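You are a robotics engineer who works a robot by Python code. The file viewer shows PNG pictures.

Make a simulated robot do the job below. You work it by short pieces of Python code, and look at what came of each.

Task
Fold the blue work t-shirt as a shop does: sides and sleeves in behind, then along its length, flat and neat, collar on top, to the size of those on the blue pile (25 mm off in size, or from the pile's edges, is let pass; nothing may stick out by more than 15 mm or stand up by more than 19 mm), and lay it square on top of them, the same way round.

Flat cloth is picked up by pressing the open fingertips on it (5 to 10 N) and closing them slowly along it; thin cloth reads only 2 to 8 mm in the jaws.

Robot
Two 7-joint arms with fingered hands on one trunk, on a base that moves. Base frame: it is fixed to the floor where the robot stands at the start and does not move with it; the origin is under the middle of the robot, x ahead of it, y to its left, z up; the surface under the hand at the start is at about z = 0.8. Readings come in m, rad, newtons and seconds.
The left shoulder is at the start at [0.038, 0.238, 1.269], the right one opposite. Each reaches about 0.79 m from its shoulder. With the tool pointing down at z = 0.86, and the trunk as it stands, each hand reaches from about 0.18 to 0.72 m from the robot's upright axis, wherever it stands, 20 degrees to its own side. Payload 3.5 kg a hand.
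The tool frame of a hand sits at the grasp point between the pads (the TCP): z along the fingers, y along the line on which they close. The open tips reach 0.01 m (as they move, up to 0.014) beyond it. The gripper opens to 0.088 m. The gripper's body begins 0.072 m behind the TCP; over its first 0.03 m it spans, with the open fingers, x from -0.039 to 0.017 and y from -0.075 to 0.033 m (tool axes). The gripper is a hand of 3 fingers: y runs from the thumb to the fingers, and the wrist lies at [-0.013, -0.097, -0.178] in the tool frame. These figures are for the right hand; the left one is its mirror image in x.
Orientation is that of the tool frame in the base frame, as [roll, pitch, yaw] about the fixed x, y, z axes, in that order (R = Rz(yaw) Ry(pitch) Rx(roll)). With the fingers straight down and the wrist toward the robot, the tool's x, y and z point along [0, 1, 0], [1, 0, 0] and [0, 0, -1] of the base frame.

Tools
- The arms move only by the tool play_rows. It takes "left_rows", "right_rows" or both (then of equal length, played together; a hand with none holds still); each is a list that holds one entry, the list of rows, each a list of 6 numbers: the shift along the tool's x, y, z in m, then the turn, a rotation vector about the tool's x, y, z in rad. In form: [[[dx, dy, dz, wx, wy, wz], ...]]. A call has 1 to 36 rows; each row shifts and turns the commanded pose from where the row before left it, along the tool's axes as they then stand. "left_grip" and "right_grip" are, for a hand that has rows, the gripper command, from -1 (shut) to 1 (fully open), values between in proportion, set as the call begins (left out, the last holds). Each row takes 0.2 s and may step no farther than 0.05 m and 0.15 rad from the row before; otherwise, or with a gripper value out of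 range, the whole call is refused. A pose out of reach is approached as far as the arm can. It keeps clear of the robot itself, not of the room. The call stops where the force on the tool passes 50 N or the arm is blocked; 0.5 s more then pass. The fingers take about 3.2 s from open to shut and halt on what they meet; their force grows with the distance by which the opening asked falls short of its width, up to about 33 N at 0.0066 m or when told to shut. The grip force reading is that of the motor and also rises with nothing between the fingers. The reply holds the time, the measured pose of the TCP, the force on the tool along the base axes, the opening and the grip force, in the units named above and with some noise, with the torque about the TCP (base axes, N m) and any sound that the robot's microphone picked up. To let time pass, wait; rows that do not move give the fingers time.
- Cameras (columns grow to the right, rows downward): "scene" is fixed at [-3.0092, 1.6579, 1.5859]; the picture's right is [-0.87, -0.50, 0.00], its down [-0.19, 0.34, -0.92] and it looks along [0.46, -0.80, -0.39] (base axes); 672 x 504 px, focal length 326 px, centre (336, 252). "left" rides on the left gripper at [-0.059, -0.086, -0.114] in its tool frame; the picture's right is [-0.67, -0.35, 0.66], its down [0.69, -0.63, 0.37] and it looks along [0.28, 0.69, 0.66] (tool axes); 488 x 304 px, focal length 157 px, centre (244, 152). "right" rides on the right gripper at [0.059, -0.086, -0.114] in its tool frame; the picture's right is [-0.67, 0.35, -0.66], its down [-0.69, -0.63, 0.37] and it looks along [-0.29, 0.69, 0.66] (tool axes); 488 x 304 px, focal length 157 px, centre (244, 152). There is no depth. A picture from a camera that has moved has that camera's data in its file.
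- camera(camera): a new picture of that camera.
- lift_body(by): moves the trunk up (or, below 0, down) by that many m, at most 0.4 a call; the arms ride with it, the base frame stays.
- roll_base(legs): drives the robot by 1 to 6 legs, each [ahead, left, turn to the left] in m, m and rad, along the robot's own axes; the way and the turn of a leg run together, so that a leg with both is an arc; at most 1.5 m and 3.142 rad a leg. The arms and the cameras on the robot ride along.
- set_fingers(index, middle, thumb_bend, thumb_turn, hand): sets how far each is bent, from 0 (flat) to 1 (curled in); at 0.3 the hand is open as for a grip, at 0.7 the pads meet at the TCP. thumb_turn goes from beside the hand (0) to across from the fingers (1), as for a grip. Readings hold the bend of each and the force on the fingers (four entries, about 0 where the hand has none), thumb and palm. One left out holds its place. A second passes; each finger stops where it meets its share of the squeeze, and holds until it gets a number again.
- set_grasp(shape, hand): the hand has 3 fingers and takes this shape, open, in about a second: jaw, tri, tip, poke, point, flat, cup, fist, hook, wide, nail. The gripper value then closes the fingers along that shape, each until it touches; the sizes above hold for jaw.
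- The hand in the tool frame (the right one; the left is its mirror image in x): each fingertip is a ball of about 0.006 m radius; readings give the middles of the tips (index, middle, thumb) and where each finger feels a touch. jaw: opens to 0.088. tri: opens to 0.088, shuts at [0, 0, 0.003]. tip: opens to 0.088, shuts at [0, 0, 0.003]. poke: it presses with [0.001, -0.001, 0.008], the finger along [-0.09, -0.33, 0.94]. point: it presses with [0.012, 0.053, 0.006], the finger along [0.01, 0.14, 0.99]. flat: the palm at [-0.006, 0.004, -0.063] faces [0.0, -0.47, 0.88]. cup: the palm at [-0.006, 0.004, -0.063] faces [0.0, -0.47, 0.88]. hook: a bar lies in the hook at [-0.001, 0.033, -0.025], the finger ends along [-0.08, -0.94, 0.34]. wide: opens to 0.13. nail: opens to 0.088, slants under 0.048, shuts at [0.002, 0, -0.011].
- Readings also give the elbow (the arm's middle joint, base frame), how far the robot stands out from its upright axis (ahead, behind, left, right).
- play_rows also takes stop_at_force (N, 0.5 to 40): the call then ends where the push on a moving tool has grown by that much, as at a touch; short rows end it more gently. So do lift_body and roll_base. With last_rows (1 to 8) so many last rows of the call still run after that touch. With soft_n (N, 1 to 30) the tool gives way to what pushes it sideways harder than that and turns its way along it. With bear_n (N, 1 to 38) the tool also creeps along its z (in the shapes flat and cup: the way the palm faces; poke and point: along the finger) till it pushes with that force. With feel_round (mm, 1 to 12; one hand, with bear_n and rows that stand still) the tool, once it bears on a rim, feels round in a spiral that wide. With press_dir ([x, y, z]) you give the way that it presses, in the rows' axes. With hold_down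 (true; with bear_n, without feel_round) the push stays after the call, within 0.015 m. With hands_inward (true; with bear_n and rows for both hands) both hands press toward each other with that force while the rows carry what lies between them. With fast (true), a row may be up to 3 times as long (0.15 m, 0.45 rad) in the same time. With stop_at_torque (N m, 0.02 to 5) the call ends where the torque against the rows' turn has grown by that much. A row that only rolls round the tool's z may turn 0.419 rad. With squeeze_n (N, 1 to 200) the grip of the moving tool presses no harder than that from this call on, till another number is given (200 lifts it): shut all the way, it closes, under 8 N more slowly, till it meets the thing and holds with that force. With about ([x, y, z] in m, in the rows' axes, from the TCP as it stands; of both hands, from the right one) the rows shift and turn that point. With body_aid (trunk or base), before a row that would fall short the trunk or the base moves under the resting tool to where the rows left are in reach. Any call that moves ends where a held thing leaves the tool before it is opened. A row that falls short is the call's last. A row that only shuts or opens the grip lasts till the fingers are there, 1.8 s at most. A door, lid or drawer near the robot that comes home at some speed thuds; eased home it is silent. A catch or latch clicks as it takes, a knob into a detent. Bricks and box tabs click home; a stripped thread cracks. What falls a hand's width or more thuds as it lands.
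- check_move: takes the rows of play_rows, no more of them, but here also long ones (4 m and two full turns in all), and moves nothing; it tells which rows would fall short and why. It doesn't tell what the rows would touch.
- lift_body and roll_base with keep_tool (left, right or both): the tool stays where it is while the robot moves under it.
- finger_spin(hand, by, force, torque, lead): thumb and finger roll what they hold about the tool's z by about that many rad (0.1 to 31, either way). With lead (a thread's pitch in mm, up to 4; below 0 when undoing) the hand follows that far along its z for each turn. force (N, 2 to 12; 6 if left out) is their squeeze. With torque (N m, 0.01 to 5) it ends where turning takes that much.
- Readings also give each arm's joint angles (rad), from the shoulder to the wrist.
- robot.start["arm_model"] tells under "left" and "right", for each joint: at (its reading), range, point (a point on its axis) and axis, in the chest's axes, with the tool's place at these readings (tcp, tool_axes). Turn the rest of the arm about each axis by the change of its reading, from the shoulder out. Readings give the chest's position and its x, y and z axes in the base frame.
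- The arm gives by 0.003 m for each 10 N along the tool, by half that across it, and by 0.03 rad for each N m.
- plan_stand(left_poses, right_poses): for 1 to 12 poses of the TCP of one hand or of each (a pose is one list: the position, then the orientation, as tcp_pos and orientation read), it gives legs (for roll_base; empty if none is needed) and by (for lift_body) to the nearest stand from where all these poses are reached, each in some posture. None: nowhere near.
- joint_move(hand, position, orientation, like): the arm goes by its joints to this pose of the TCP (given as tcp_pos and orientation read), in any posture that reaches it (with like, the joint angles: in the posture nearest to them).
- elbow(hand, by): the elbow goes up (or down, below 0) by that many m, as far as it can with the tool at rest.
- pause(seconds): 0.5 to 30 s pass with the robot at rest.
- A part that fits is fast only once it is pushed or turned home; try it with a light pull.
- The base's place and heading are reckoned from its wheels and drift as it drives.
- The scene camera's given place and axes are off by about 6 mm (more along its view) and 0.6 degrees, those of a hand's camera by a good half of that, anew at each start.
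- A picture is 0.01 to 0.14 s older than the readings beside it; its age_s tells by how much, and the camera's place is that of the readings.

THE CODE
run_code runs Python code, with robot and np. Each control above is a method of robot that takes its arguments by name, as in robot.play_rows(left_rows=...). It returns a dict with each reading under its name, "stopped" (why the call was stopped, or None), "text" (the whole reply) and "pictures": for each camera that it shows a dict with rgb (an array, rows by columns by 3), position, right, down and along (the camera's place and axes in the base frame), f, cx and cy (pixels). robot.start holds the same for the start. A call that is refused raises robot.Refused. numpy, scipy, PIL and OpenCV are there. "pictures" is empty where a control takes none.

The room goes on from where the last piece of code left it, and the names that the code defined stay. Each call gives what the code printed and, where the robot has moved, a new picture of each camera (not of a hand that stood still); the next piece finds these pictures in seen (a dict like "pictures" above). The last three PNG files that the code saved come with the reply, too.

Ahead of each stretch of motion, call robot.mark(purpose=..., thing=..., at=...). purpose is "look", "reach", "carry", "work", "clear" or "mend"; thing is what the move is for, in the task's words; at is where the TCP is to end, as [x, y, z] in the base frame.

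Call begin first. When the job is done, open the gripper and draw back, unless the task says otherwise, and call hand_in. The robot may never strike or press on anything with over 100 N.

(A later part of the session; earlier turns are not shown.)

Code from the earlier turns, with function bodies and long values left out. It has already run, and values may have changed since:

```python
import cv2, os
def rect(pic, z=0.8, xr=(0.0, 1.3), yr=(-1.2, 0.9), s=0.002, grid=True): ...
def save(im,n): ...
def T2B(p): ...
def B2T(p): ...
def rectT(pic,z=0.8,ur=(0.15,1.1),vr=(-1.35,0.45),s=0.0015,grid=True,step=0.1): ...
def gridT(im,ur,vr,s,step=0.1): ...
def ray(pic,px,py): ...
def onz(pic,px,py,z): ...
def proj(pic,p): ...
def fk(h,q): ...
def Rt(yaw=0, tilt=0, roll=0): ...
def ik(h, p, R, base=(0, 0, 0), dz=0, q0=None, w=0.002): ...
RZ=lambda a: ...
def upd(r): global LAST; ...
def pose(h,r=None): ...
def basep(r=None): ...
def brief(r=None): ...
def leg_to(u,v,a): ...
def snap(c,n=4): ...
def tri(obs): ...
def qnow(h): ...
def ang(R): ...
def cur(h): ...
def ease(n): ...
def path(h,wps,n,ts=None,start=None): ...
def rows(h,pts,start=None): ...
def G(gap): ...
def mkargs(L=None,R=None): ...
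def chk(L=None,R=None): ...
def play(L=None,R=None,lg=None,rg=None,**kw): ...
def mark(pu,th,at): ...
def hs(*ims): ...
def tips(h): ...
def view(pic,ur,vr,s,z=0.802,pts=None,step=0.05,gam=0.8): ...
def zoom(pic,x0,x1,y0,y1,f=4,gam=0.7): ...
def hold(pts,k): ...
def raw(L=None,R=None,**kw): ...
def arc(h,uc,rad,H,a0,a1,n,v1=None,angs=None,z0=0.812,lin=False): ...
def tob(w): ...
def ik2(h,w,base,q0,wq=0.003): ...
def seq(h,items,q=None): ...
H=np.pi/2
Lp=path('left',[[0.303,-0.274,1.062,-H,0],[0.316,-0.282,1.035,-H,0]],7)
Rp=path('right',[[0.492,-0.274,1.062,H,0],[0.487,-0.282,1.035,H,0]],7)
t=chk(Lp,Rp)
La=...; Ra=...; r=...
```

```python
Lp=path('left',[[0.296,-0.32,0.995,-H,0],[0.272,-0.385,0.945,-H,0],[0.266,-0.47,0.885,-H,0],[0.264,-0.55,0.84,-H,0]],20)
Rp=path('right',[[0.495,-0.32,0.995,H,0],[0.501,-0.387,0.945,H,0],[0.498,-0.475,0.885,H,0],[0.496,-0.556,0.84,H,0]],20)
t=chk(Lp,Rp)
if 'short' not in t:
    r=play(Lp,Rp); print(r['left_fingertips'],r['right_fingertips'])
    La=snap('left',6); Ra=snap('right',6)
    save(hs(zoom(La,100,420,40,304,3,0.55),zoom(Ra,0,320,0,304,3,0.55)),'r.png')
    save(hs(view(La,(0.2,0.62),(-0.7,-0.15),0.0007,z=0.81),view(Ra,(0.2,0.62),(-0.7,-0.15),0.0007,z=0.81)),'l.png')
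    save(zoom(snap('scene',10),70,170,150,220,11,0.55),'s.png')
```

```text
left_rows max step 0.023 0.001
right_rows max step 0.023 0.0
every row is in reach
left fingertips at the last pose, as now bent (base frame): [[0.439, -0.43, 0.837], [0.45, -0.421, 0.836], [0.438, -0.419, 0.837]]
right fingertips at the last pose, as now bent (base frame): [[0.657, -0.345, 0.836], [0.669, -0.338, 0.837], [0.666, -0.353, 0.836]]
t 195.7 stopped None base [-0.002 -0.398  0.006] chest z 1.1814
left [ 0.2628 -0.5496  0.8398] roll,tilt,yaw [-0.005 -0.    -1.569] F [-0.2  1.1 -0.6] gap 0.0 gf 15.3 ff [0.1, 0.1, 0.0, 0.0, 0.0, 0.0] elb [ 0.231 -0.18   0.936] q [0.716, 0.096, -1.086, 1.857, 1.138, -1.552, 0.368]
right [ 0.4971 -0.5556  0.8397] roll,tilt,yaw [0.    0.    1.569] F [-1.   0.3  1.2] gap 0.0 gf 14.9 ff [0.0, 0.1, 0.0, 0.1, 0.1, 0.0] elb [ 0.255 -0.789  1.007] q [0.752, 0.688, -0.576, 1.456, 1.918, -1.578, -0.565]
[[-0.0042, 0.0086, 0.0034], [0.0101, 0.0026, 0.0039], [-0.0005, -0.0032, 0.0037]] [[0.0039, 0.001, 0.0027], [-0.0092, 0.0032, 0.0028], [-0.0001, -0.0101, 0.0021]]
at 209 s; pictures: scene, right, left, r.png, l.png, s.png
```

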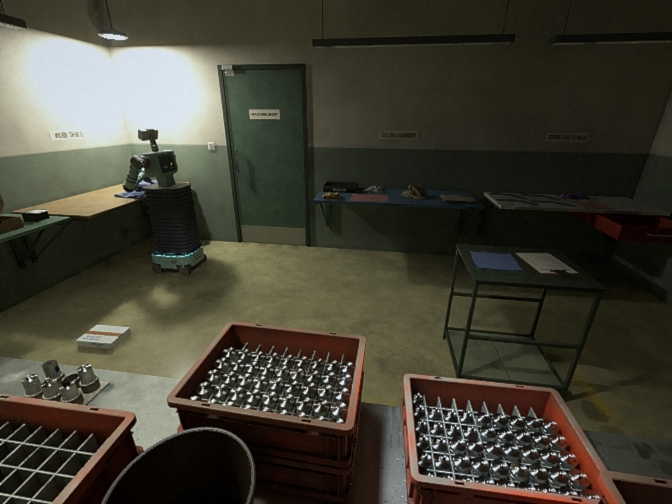

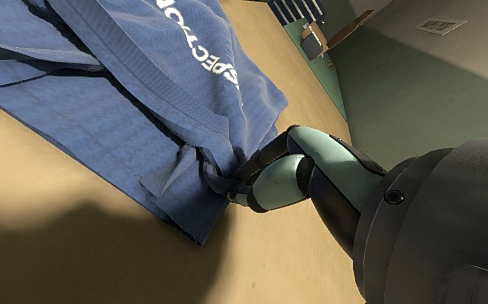

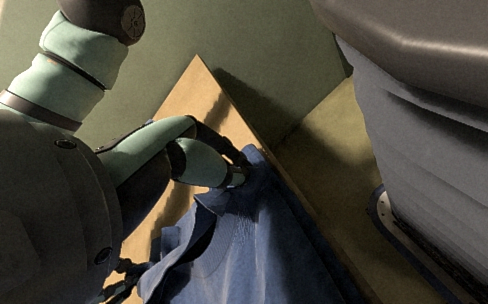

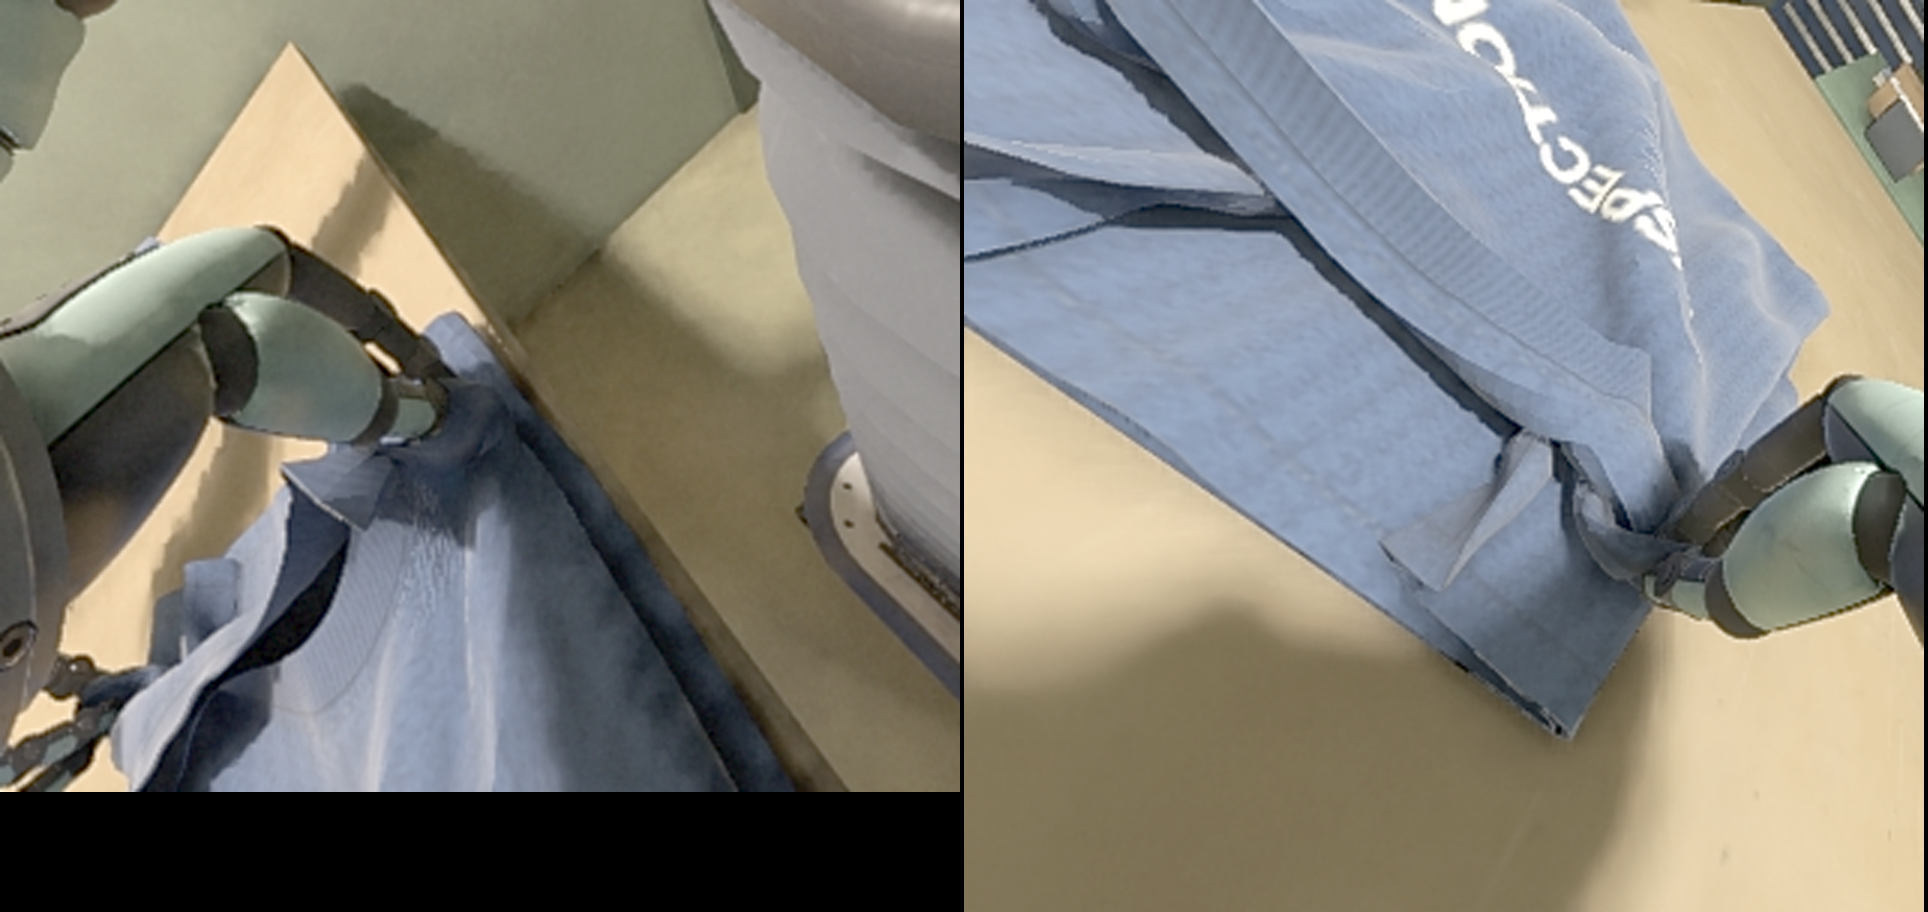

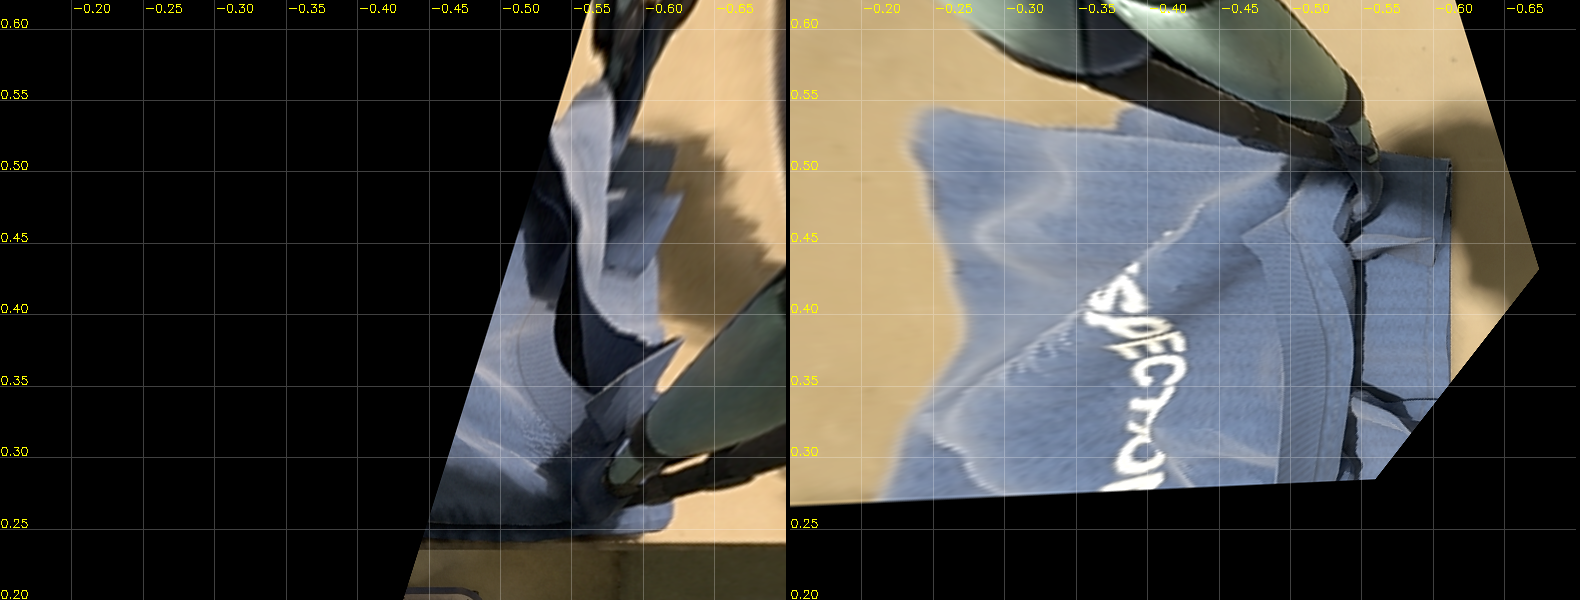

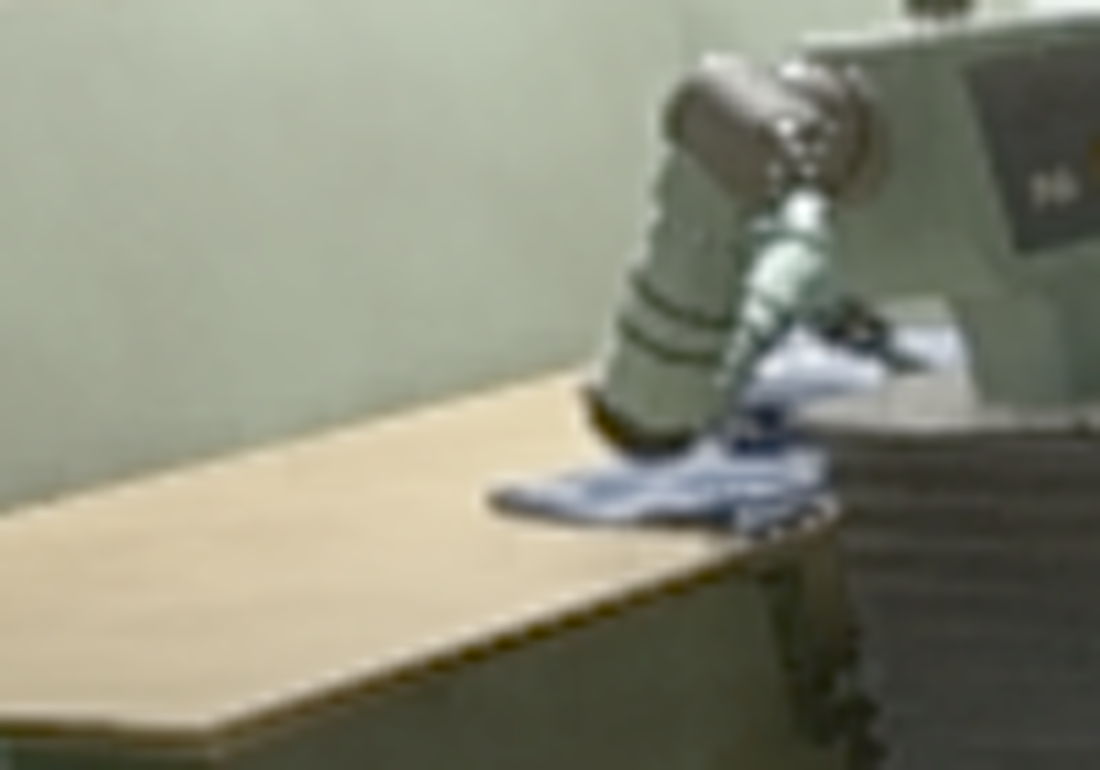

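```python
Lp=path('left',[[0.262,-0.572,0.832,-H,0],[0.262,-0.579,0.824,-H,0]],5)
Rp=path('right',[[0.497,-0.575,0.832,H,0],[0.497,-0.581,0.824,H,0]],5)
r=play(Lp,Rp)
La=snap('left',6); Ra=snap('right',6)
save(hs(zoom(La,100,420,40,304,3,0.55),zoom(Ra,0,320,0,304,3,0.55)),'r.png')
save(hs(view(La,(0.2,0.62),(-0.7,-0.15),0.0007,z=0.81),view(Ra,(0.2,0.62),(-0.7,-0.15),0.0007,z=0.81)),'l.png')
```

```text
t 213.9 stopped None base [-0.002 -0.398  0.006] chest z 1.1814
left [ 0.2618 -0.5792  0.8238] roll,tilt,yaw [ 0.003  0.002 -1.571] F [-0.5  2.2 -0.5] gap 0.0 gf 14.5 ff [0.1, 0.1, 0.1, 0.1, 0.0, 0.0] elb [ 0.226 -0.205  0.936] q [0.723, 0.014, -1.117, 1.73, 1.068, -1.477, 0.321]
right [ 0.4968 -0.5816  0.8239] roll,tilt,yaw [0.    0.002 1.569] F [-1.3  0.8  3. ] gap 0.0 gf 14.8 ff [0.0, 0.1, 0.0, 0.0, 0.0, 0.1] elb [ 0.245 -0.797  1.004] q [0.716, 0.707, -0.552, 1.412, 1.937, -1.58, -0.651]
at 221 s; pictures: scene, right, left, r.png, l.png
```

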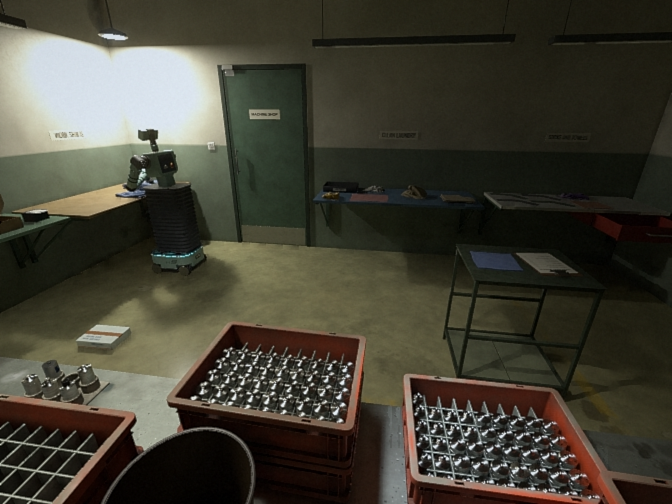

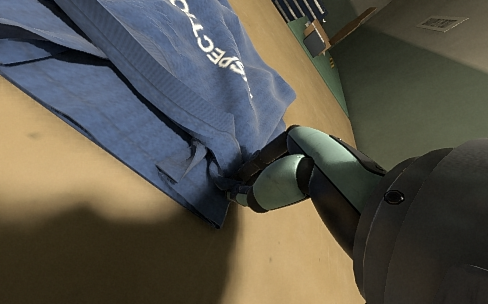

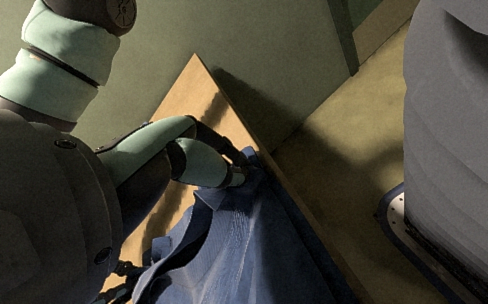

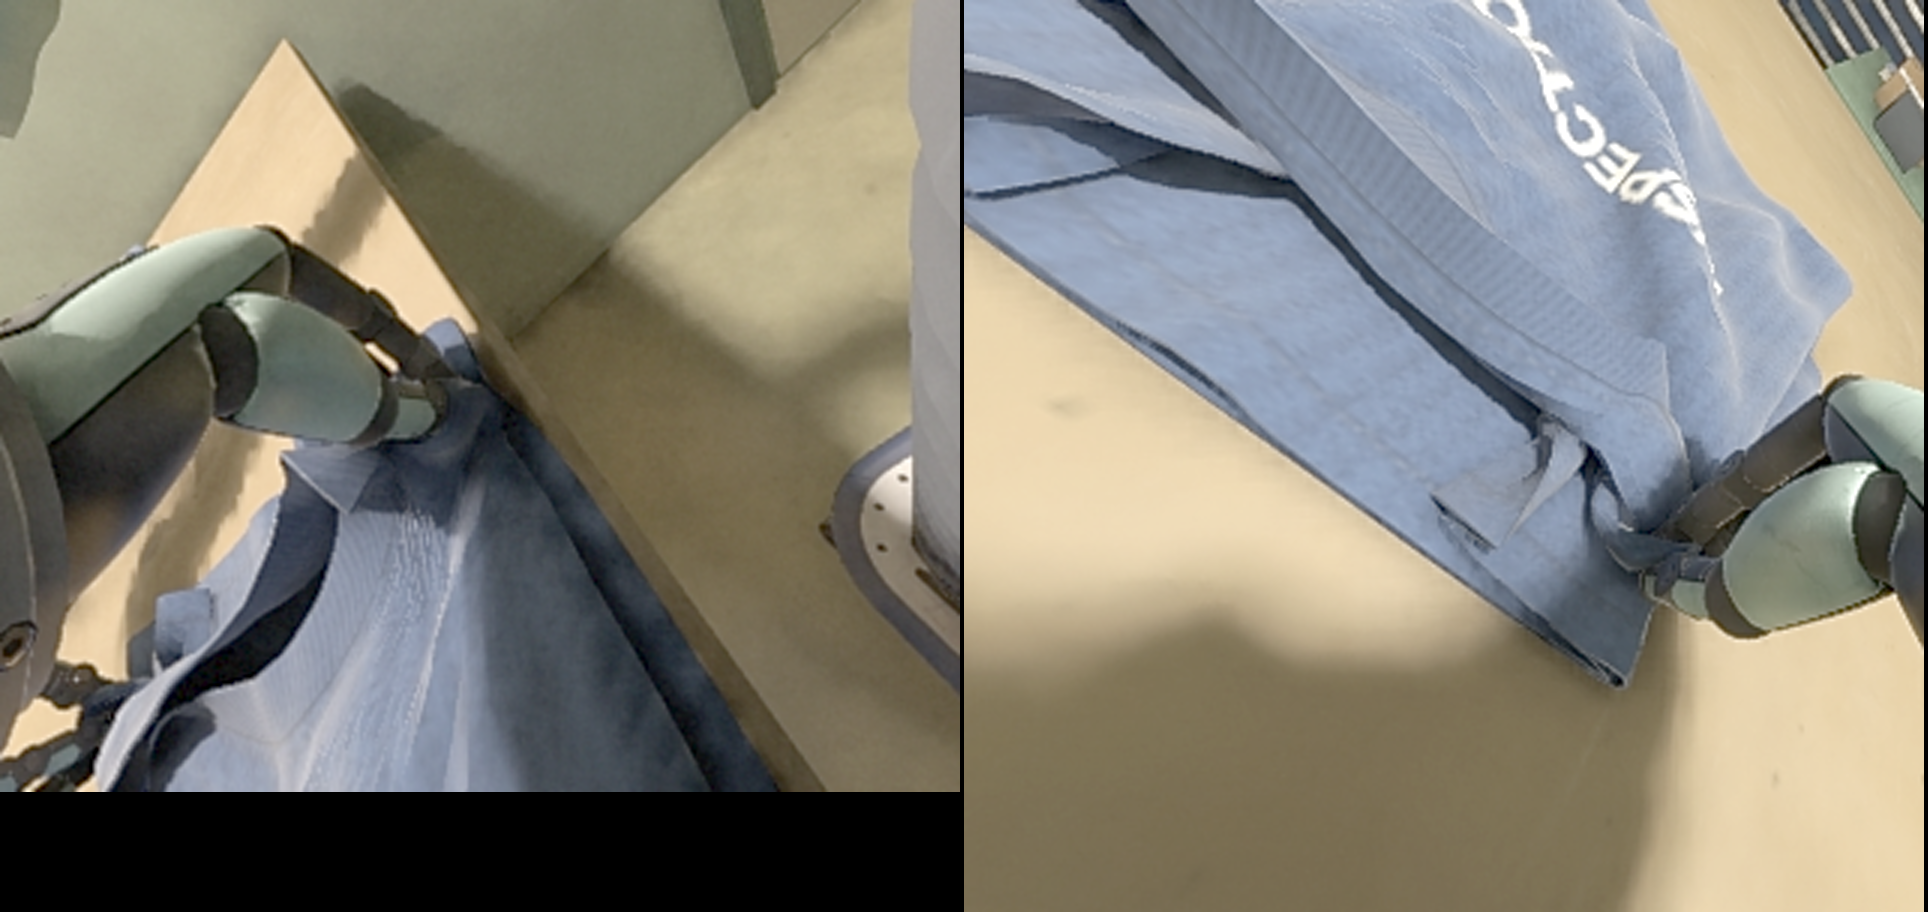

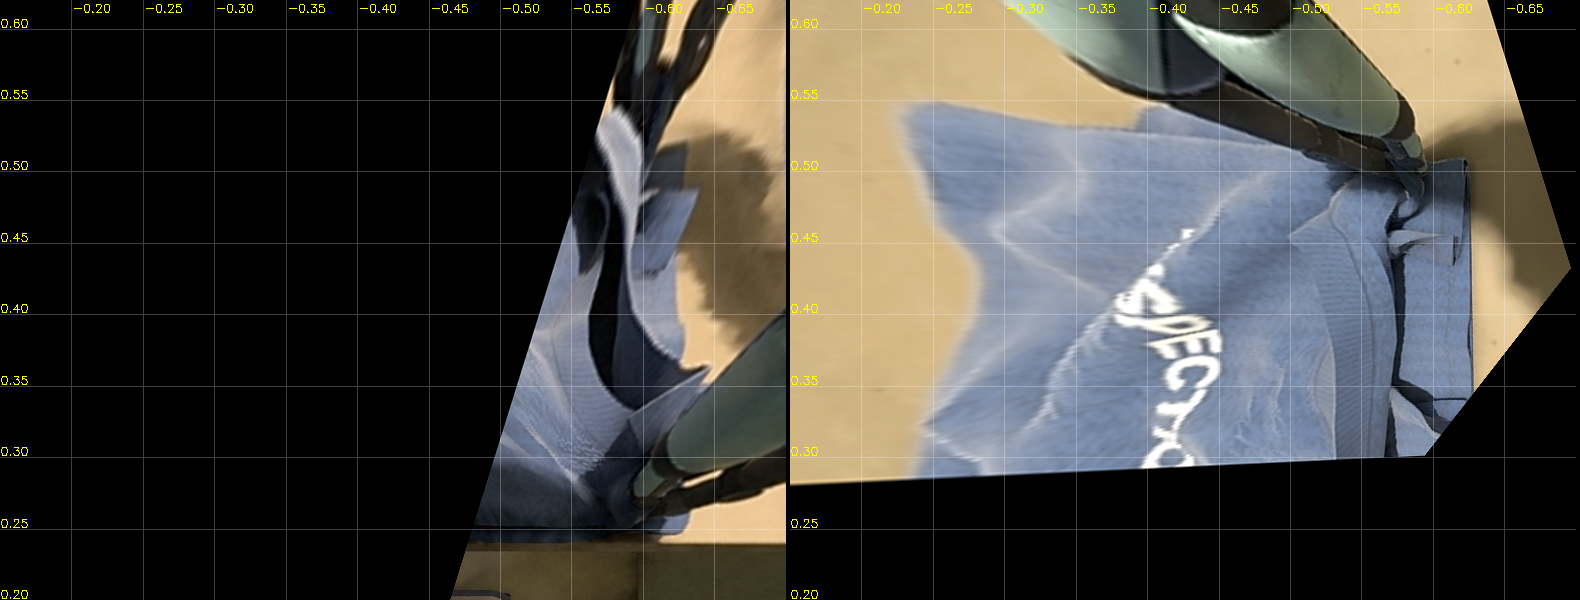

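```python
print(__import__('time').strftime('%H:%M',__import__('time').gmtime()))
Lp=np.vstack([[cur('left')]*3,path('left',[[0.262,-0.61,0.826,-H,0],[0.264,-0.63,0.84,-H,0],[0.28,-0.60,0.895,-H,0]],9)])
Rp=np.vstack([[cur('right')]*3,path('right',[[0.497,-0.612,0.826,H,0],[0.50,-0.632,0.84,H,0],[0.53,-0.58,0.905,H,-0.1]],9)])
t=chk(Lp,Rp)
if 'short' not in t:
    mark('clear','collar end of the blue work t-shirt',[0.53,-0.58,0.905])
    r=play(Lp,Rp,lg=0.018,rg=0.018)
    V1=snap('right',8); W1=snap('left',8)
    save(hs(zoom(W1,100,420,40,304,3,0.55),zoom(V1,0,320,0,304,3,0.55)),'r.png')
    save(hs(view(W1,(0.2,0.62),(-0.7,-0.2),0.0007,z=0.815),view(V1,(0.2,0.62),(-0.7,-0.2),0.0007,z=0.815)),'l.png')
```

```text
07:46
left_rows max step 0.019 0.002
right_rows max step 0.02 0.026
every row is in reach
left fingertips at the last pose, as now bent (base frame): [[0.473, -0.471, 0.892], [0.484, -0.462, 0.891], [0.472, -0.46, 0.892]]
right fingertips at the last pose, as now bent (base frame): [[0.697, -0.356, 0.902], [0.708, -0.349, 0.902], [0.705, -0.364, 0.903]]
t 229.1 stopped None base [-0.002 -0.398  0.006] chest z 1.1808
left [ 0.2804 -0.6003  0.8952] roll,tilt,yaw [ 0.002  0.004 -1.571] F [-0.4  0.7 -0.5] gap 0.0171 gf 0.0 ff [0.1, 0.0, 0.0, 0.0, 0.0, 0.0] elb [ 0.316 -0.219  1.034] q [1.169, 0.082, -1.223, 1.737, 1.288, -1.33, 0.571]
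right [ 0.5309 -0.5794  0.905 ] roll,tilt,yaw [-0.003 -0.102  1.578] F [-1.1  0.1  1.8] gap 0.0188 gf 0.1 ff [0.0, 0.0, 0.1, 0.1, 0.0, 0.1] elb [ 0.29  -0.793  1.058] q [0.946, 0.761, -0.621, 1.396, 2.04, -1.731, -0.452]
at 229 s; pictures: scene, right, left, r.png, l.png
```

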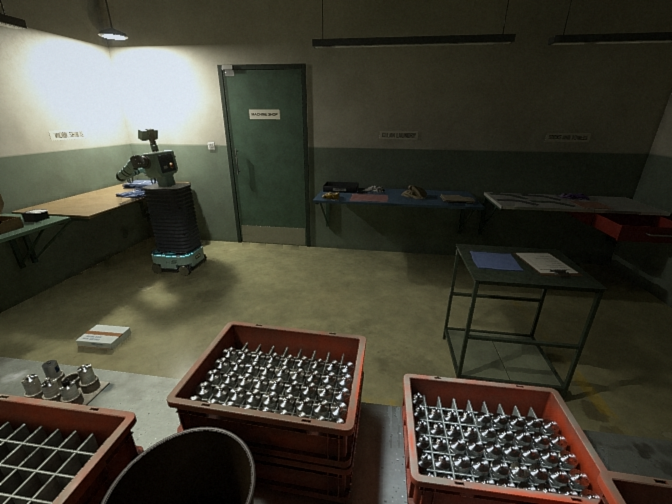

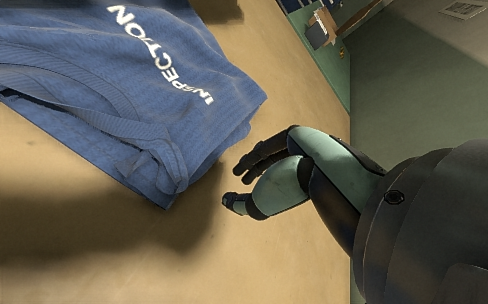

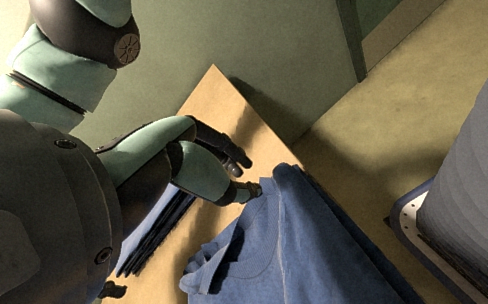

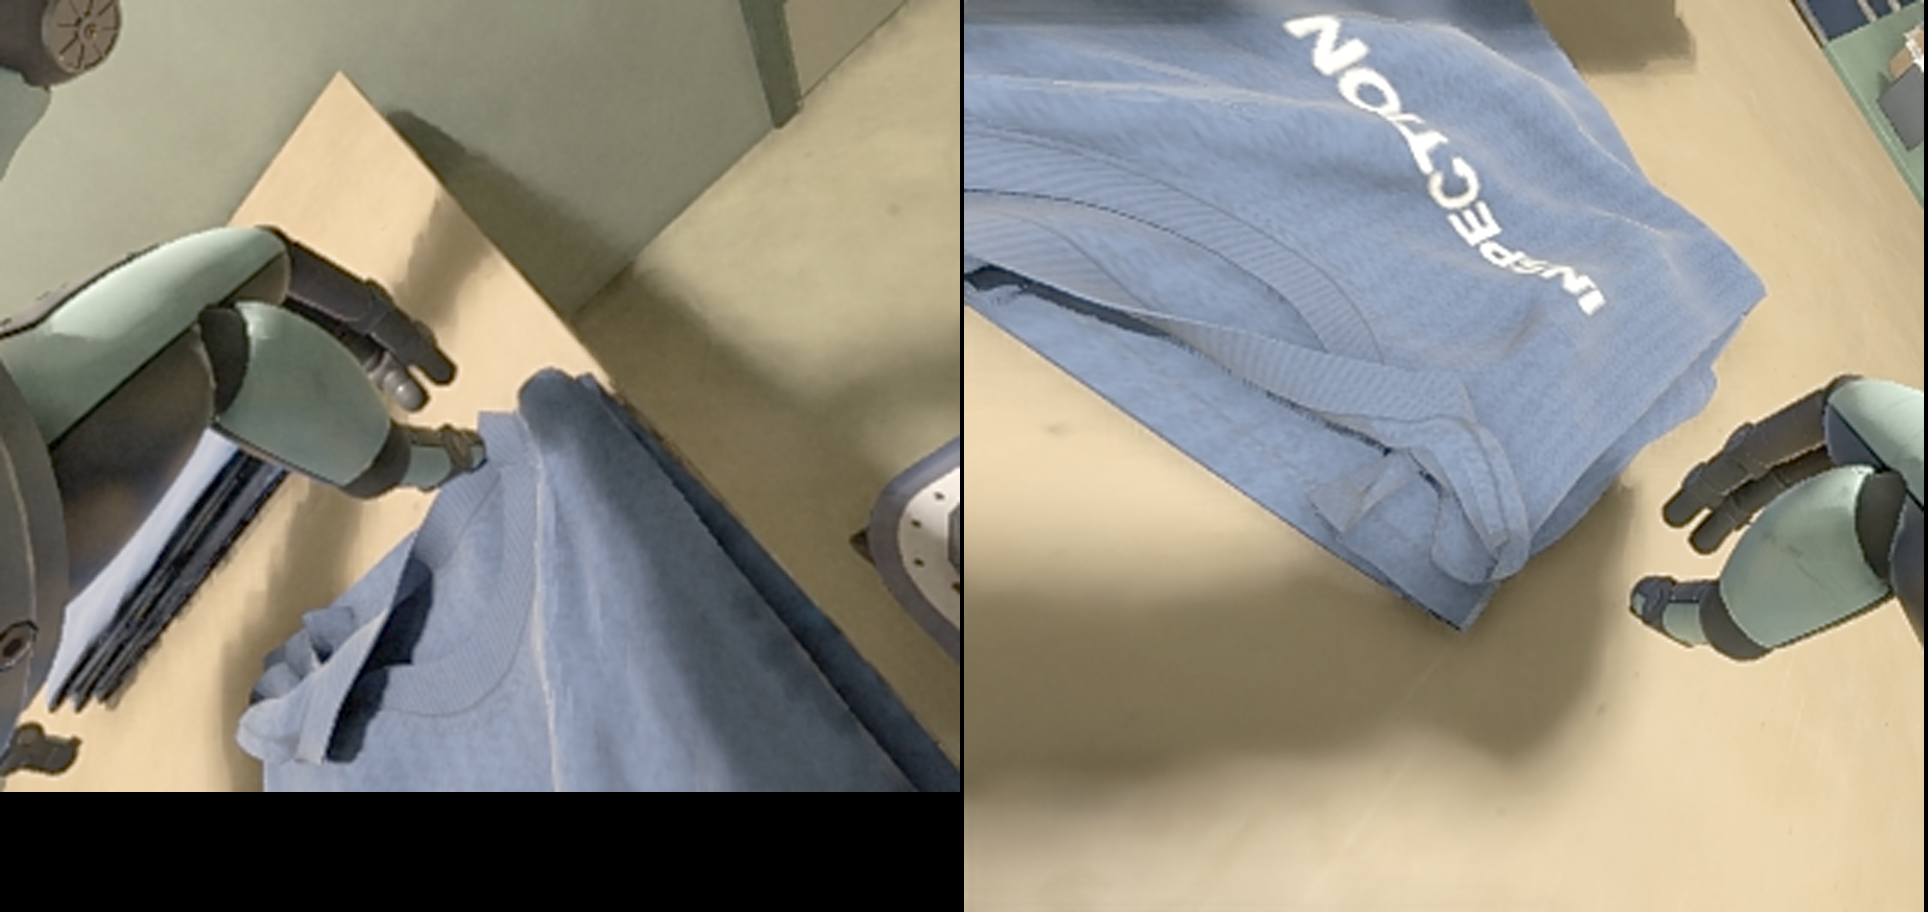

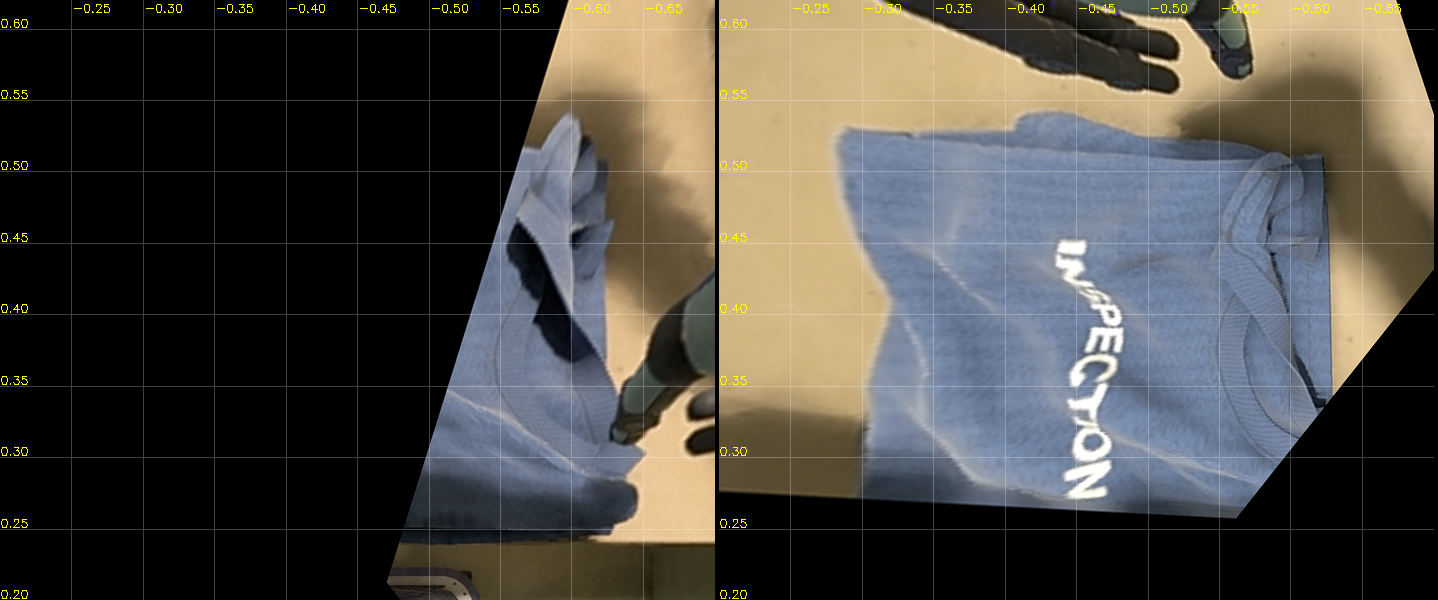

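```python
Lp=path('left',[[0.31,-0.48,0.95,-1.45,-0.05],[0.45,-0.30,0.965,-1.3,-0.1]],12)
Rp=path('right',[[0.50,-0.565,0.93,H,-0.05],[0.455,-0.53,0.935,H,0]],12)
t=chk(Lp,Rp)
if 'short' not in t:
    mark('reach','curled collar and ridges of the blue work t-shirt',[0.455,-0.53,0.83])
    r=play(Lp,Rp,lg=0.03,rg=0.03)
    V2=snap('right',8); W2=snap('left',8)
    save(hs(zoom(W2,150,488,0,304,3,0.55),zoom(V2,0,320,0,304,3,0.55)),'r.png')
    save(hs(view(W2,(0.2,0.62),(-0.7,-0.2),0.0007,z=0.815),view(V2,(0.2,0.62),(-0.7,-0.2),0.0007,z=0.815)),'l.png')
```

```text
left_rows max step 0.04 0.034
right_rows max step 0.011 0.012
every row is in reach
left fingertips at the last pose, as now bent (base frame): [[0.532, -0.137, 0.96], [0.544, -0.128, 0.961], [0.518, -0.109, 0.965]]
right fingertips at the last pose, as now bent (base frame): [[0.603, -0.323, 0.931], [0.616, -0.318, 0.932], [0.618, -0.35, 0.933]]
t 232.4 stopped None base [-0.002 -0.398  0.006] chest z 1.1816
left [ 0.4503 -0.3008  0.9661] roll,tilt,yaw [-0.002 -0.109 -1.303] F [ 1.3 -1.3 -0.9] gap 0.0284 gf 0.1 ff [0.0, 0.0, 0.1, 0.0, 0.0, 0.1] elb [0.291 0.02  1.113] q [1.096, 0.923, -0.878, 1.918, 1.868, -1.438, 0.22]
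right [ 0.4548 -0.5291  0.9352] roll,tilt,yaw [ 0.005 -0.004  1.567] F [-2.4  0.6  1.1] gap 0.0299 gf 0.1 ff [0.0, 0.0, 0.0, 0.0, 0.0, 0.0] elb [ 0.262 -0.816  1.046] q [0.831, 0.827, -0.588, 1.799, 2.023, -1.634, -0.208]
at 232 s; pictures: scene, right, left, r.png, l.png
```

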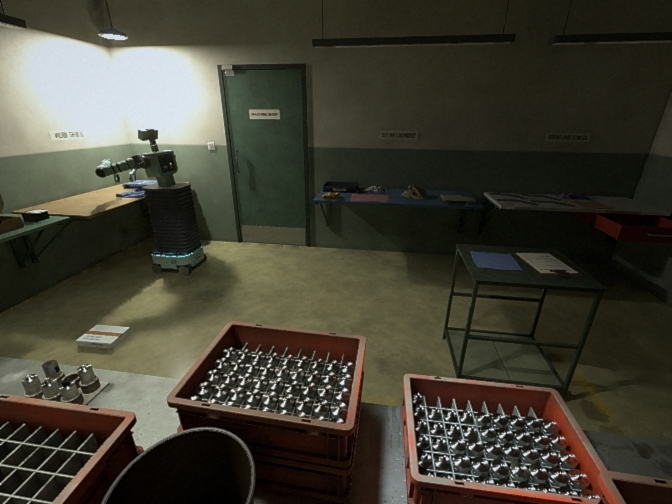

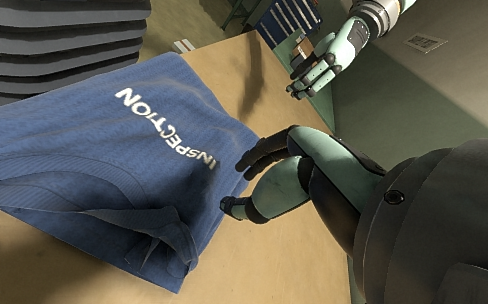

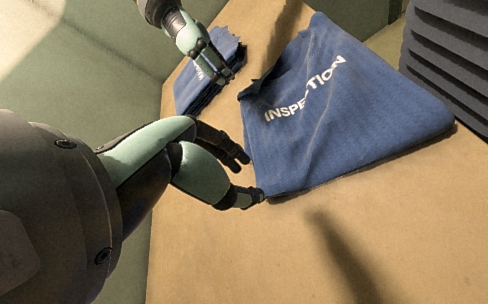

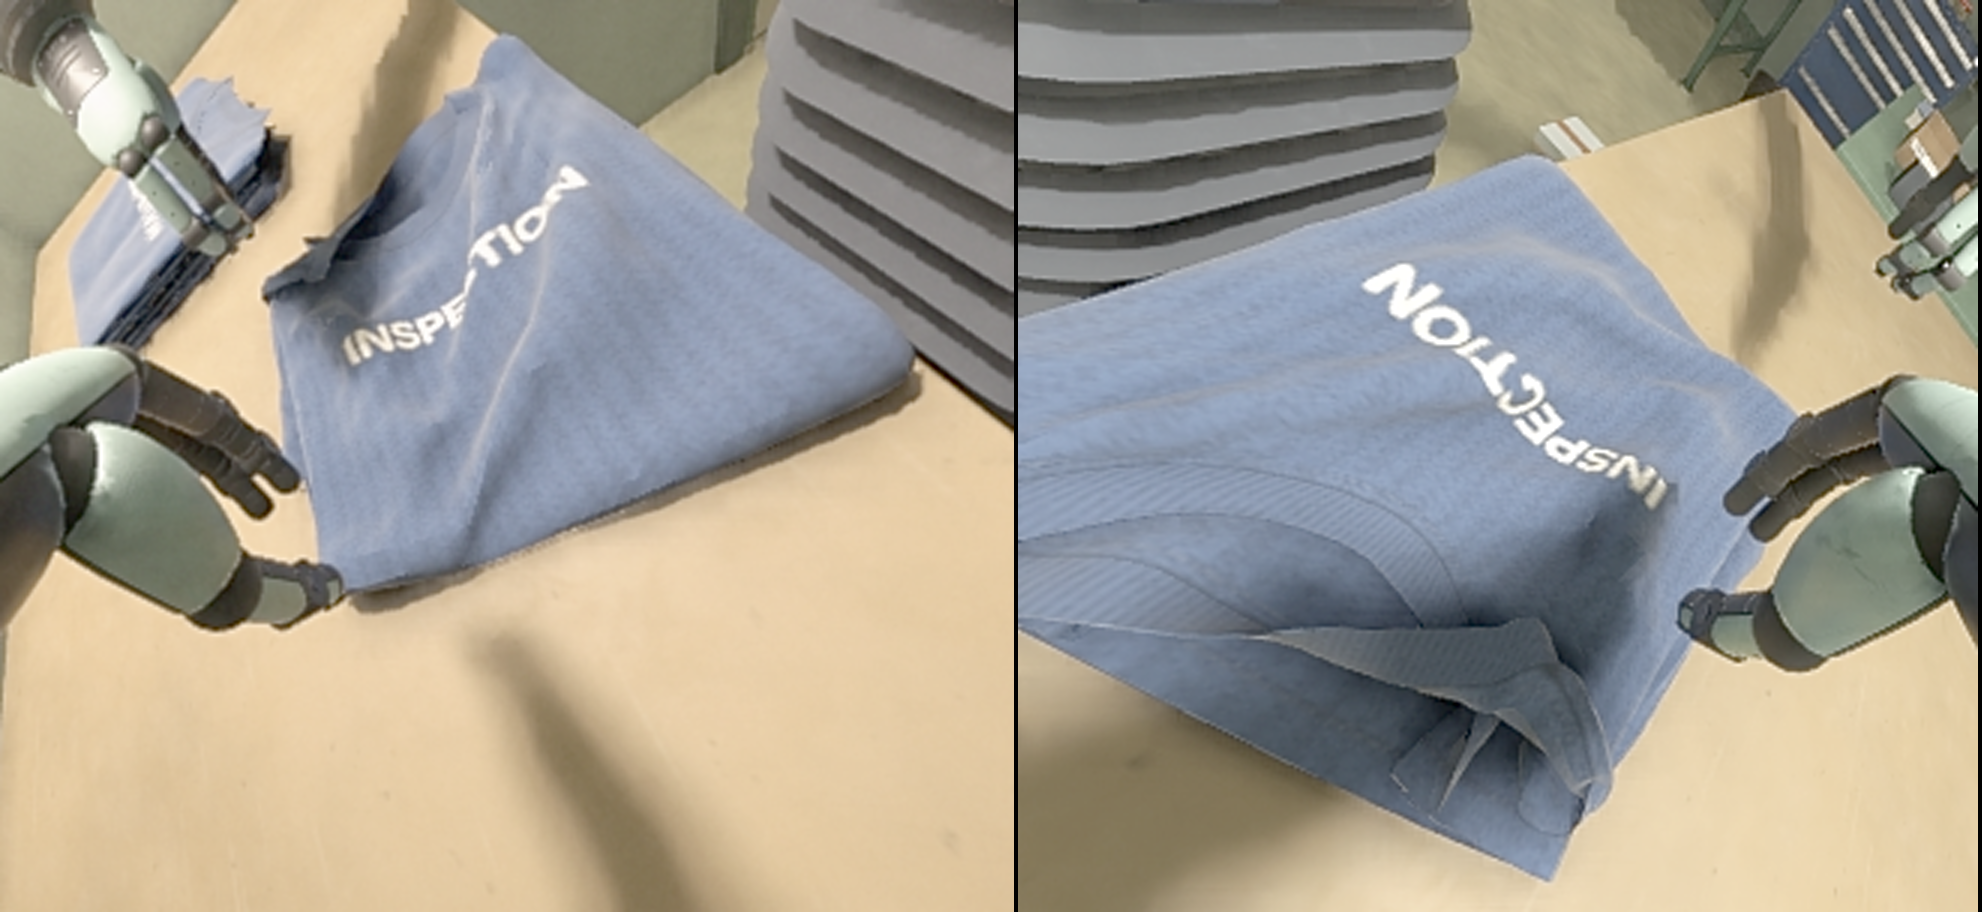

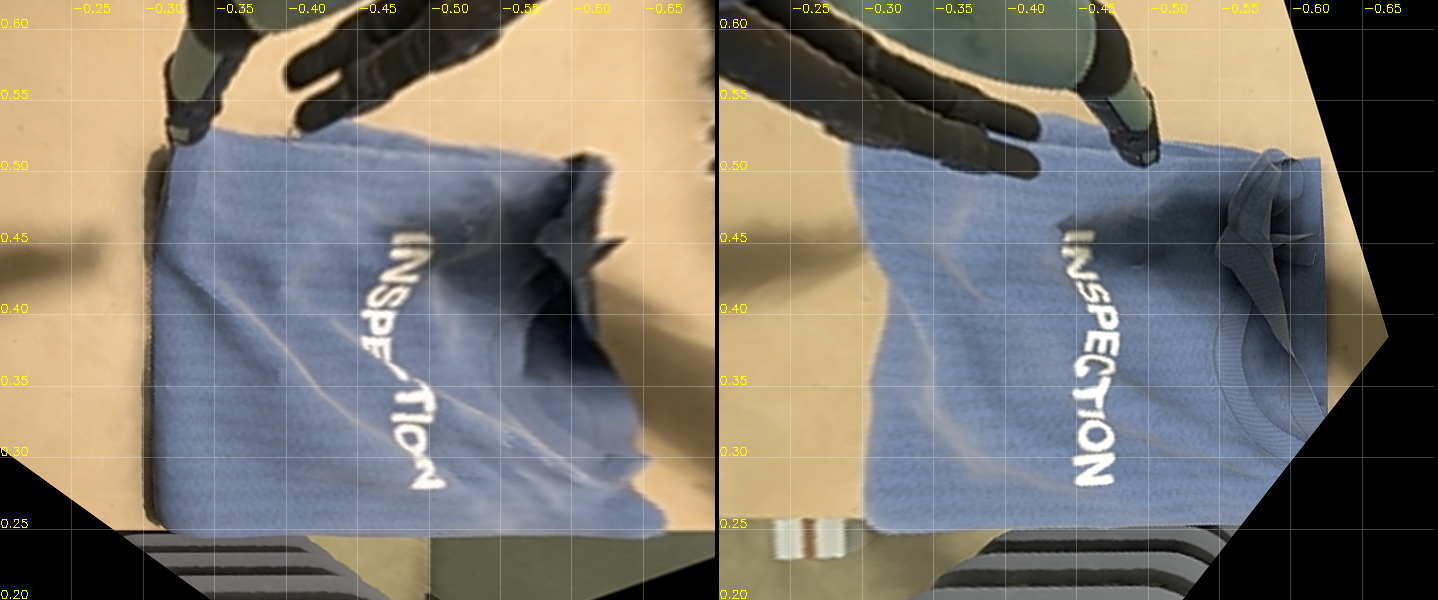

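```python
from scipy.ndimage import gaussian_filter, uniform_filter
def gray(p):
    q=dict(p); g=np.log(p['rgb'].astype(np.float32).mean(2)+8); q['rgb']=g; return q
def sweep(pairs,ur,vr,zs,s=0.002,w=3.0,hp=3.0):
    out=[]
    for z in zs:
        sc=0
        for a,b in pairs:
            A=rectT(gray(a),z=z,ur=ur,vr=vr,s=s,grid=False); B=rectT(gray(b),z=z,ur=ur,vr=vr,s=s,grid=False)
            m=(A>0.5)&(B>0.5)
            A=gaussian_filter(A,0.6)-gaussian_filter(A,hp); B=gaussian_filter(B,0.6)-gaussian_filter(B,hp)
            A=np.tanh(A/0.02); B=np.tanh(B/0.02)
            n=gaussian_filter(A*B,w)/np.sqrt(gaussian_filter(A*A,w)*gaussian_filter(B*B,w)+1e-6)
            sc=sc+n*m
        out.append(sc/len(pairs))
    out=np.array(out); out=gaussian_filter(out,(0.6,1.5,1.5))
    return zs[out.argmax(0)],out.max(0)
def hshow(Hm,C,ur,vr,s,z0,z1,k=3,thr=0.15):
    im=cv2.applyColorMap(np.clip((Hm-z0)/(z1-z0)*255,0,255).astype(np.uint8),cv2.COLORMAP_TURBO)[...,::-1].copy()
    im[C<thr]=40
    im=cv2.resize(im,None,fx=k,fy=k,interpolation=cv2.INTER_NEAREST); im=gridT(im,ur,vr,s/k,0.05)
    for i in range(12,Hm.shape[0],15):
        for j in range(12,Hm.shape[1],15):
            if C[i,j]>=thr: cv2.putText(im,'%d'%round((Hm[i,j]-z0)*1000),(j*k-8,i*k+4),0,0.42,(255,255,255),1)
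    return im
ur=(0.22,0.58); vr=(-0.68,-0.26); zs=np.arange(0.795,0.86,0.001)
Hm,C=sweep([(V1,V2)],ur,vr,zs)
save(hs(hshow(Hm,C,ur,vr,0.002,0.8,0.85),view(V2,ur,vr,0.002/3,z=0.825)),'l.png')
```

```text
at 232 s; pictures: l.png
```

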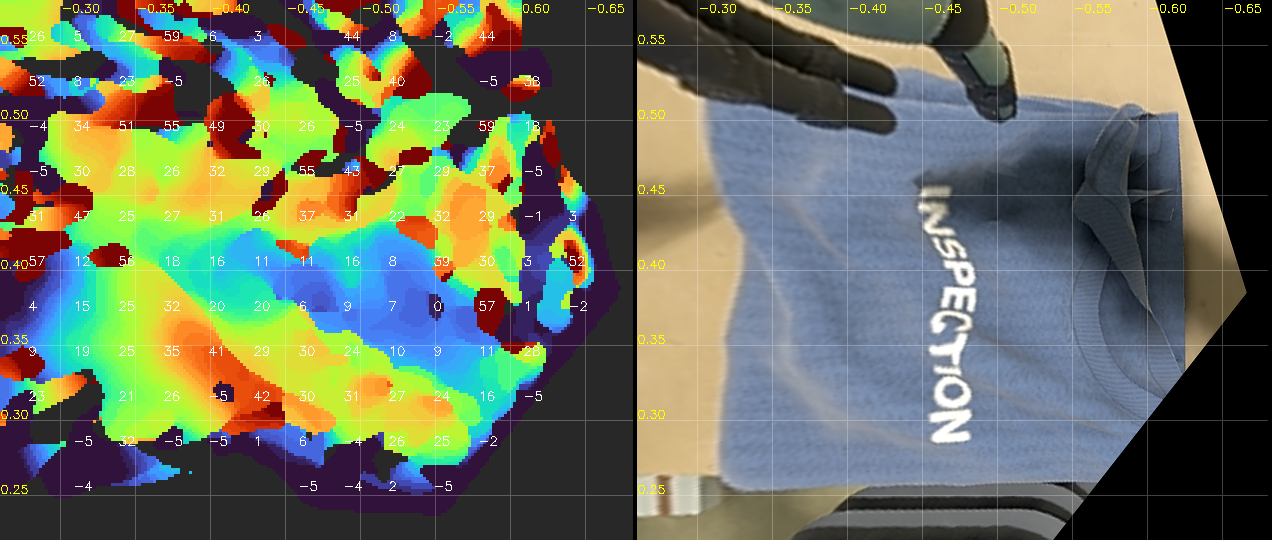

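```python
ur2=(0.40,0.55); vr2=(-0.66,-0.51)
Hm,C=sweep([(V1,V2)],ur2,vr2,zs,s=0.001,w=3.5,hp=4)
a=hshow(Hm,C,ur2,vr2,0.001,0.8,0.85,k=4)
save(hs(a,view(V1,ur2,vr2,0.00025,z=0.83,gam=0.55,step=0.025),view(V2,ur2,vr2,0.00025,z=0.83,gam=0.45,step=0.025)),'l.png')
ur3=(0.22,0.37); vr3=(-0.68,-0.53)
save(hs(view(W1,ur3,vr3,0.00025,z=0.822,gam=0.5,step=0.025),view(W2,ur3,vr3,0.00025,z=0.822,gam=0.6,step=0.025)),'r.png')
print([B2T(p['position']).round(3) for p in (W1,W2,V1,V2)])
print('near corner',tri([(W1,100+548/3,40+368/3),(W2,150+503/3,36/3)]))
print('near tip',tri([(W1,100+480/3,40+412/3),(W2,150+445/3,96/3)]))
print('far tip',tri([(V1,(1455-964)/3,378/3),(V2,(1540-1018)/3,620/3)]))
print('far corner',tri([(V1,(1500-964)/3,548/3),(V2,(1590-1018)/3,790/3)]))
```

```text
[array([ 0.221, -0.513,  1.009]), array([ 0.375, -0.245,  1.089]), array([ 0.473, -0.654,  1.027]), array([ 0.397, -0.615,  1.05 ])]
near corner [ 0.2564128  -0.63060705  0.83493935]
near tip [ 0.30097488 -0.64862067  0.81877258]
far tip [ 0.43976845 -0.55348591  0.83595712]
far corner [ 0.49987174 -0.5920197   0.82867751]
at 232 s; pictures: l.png, r.png
```

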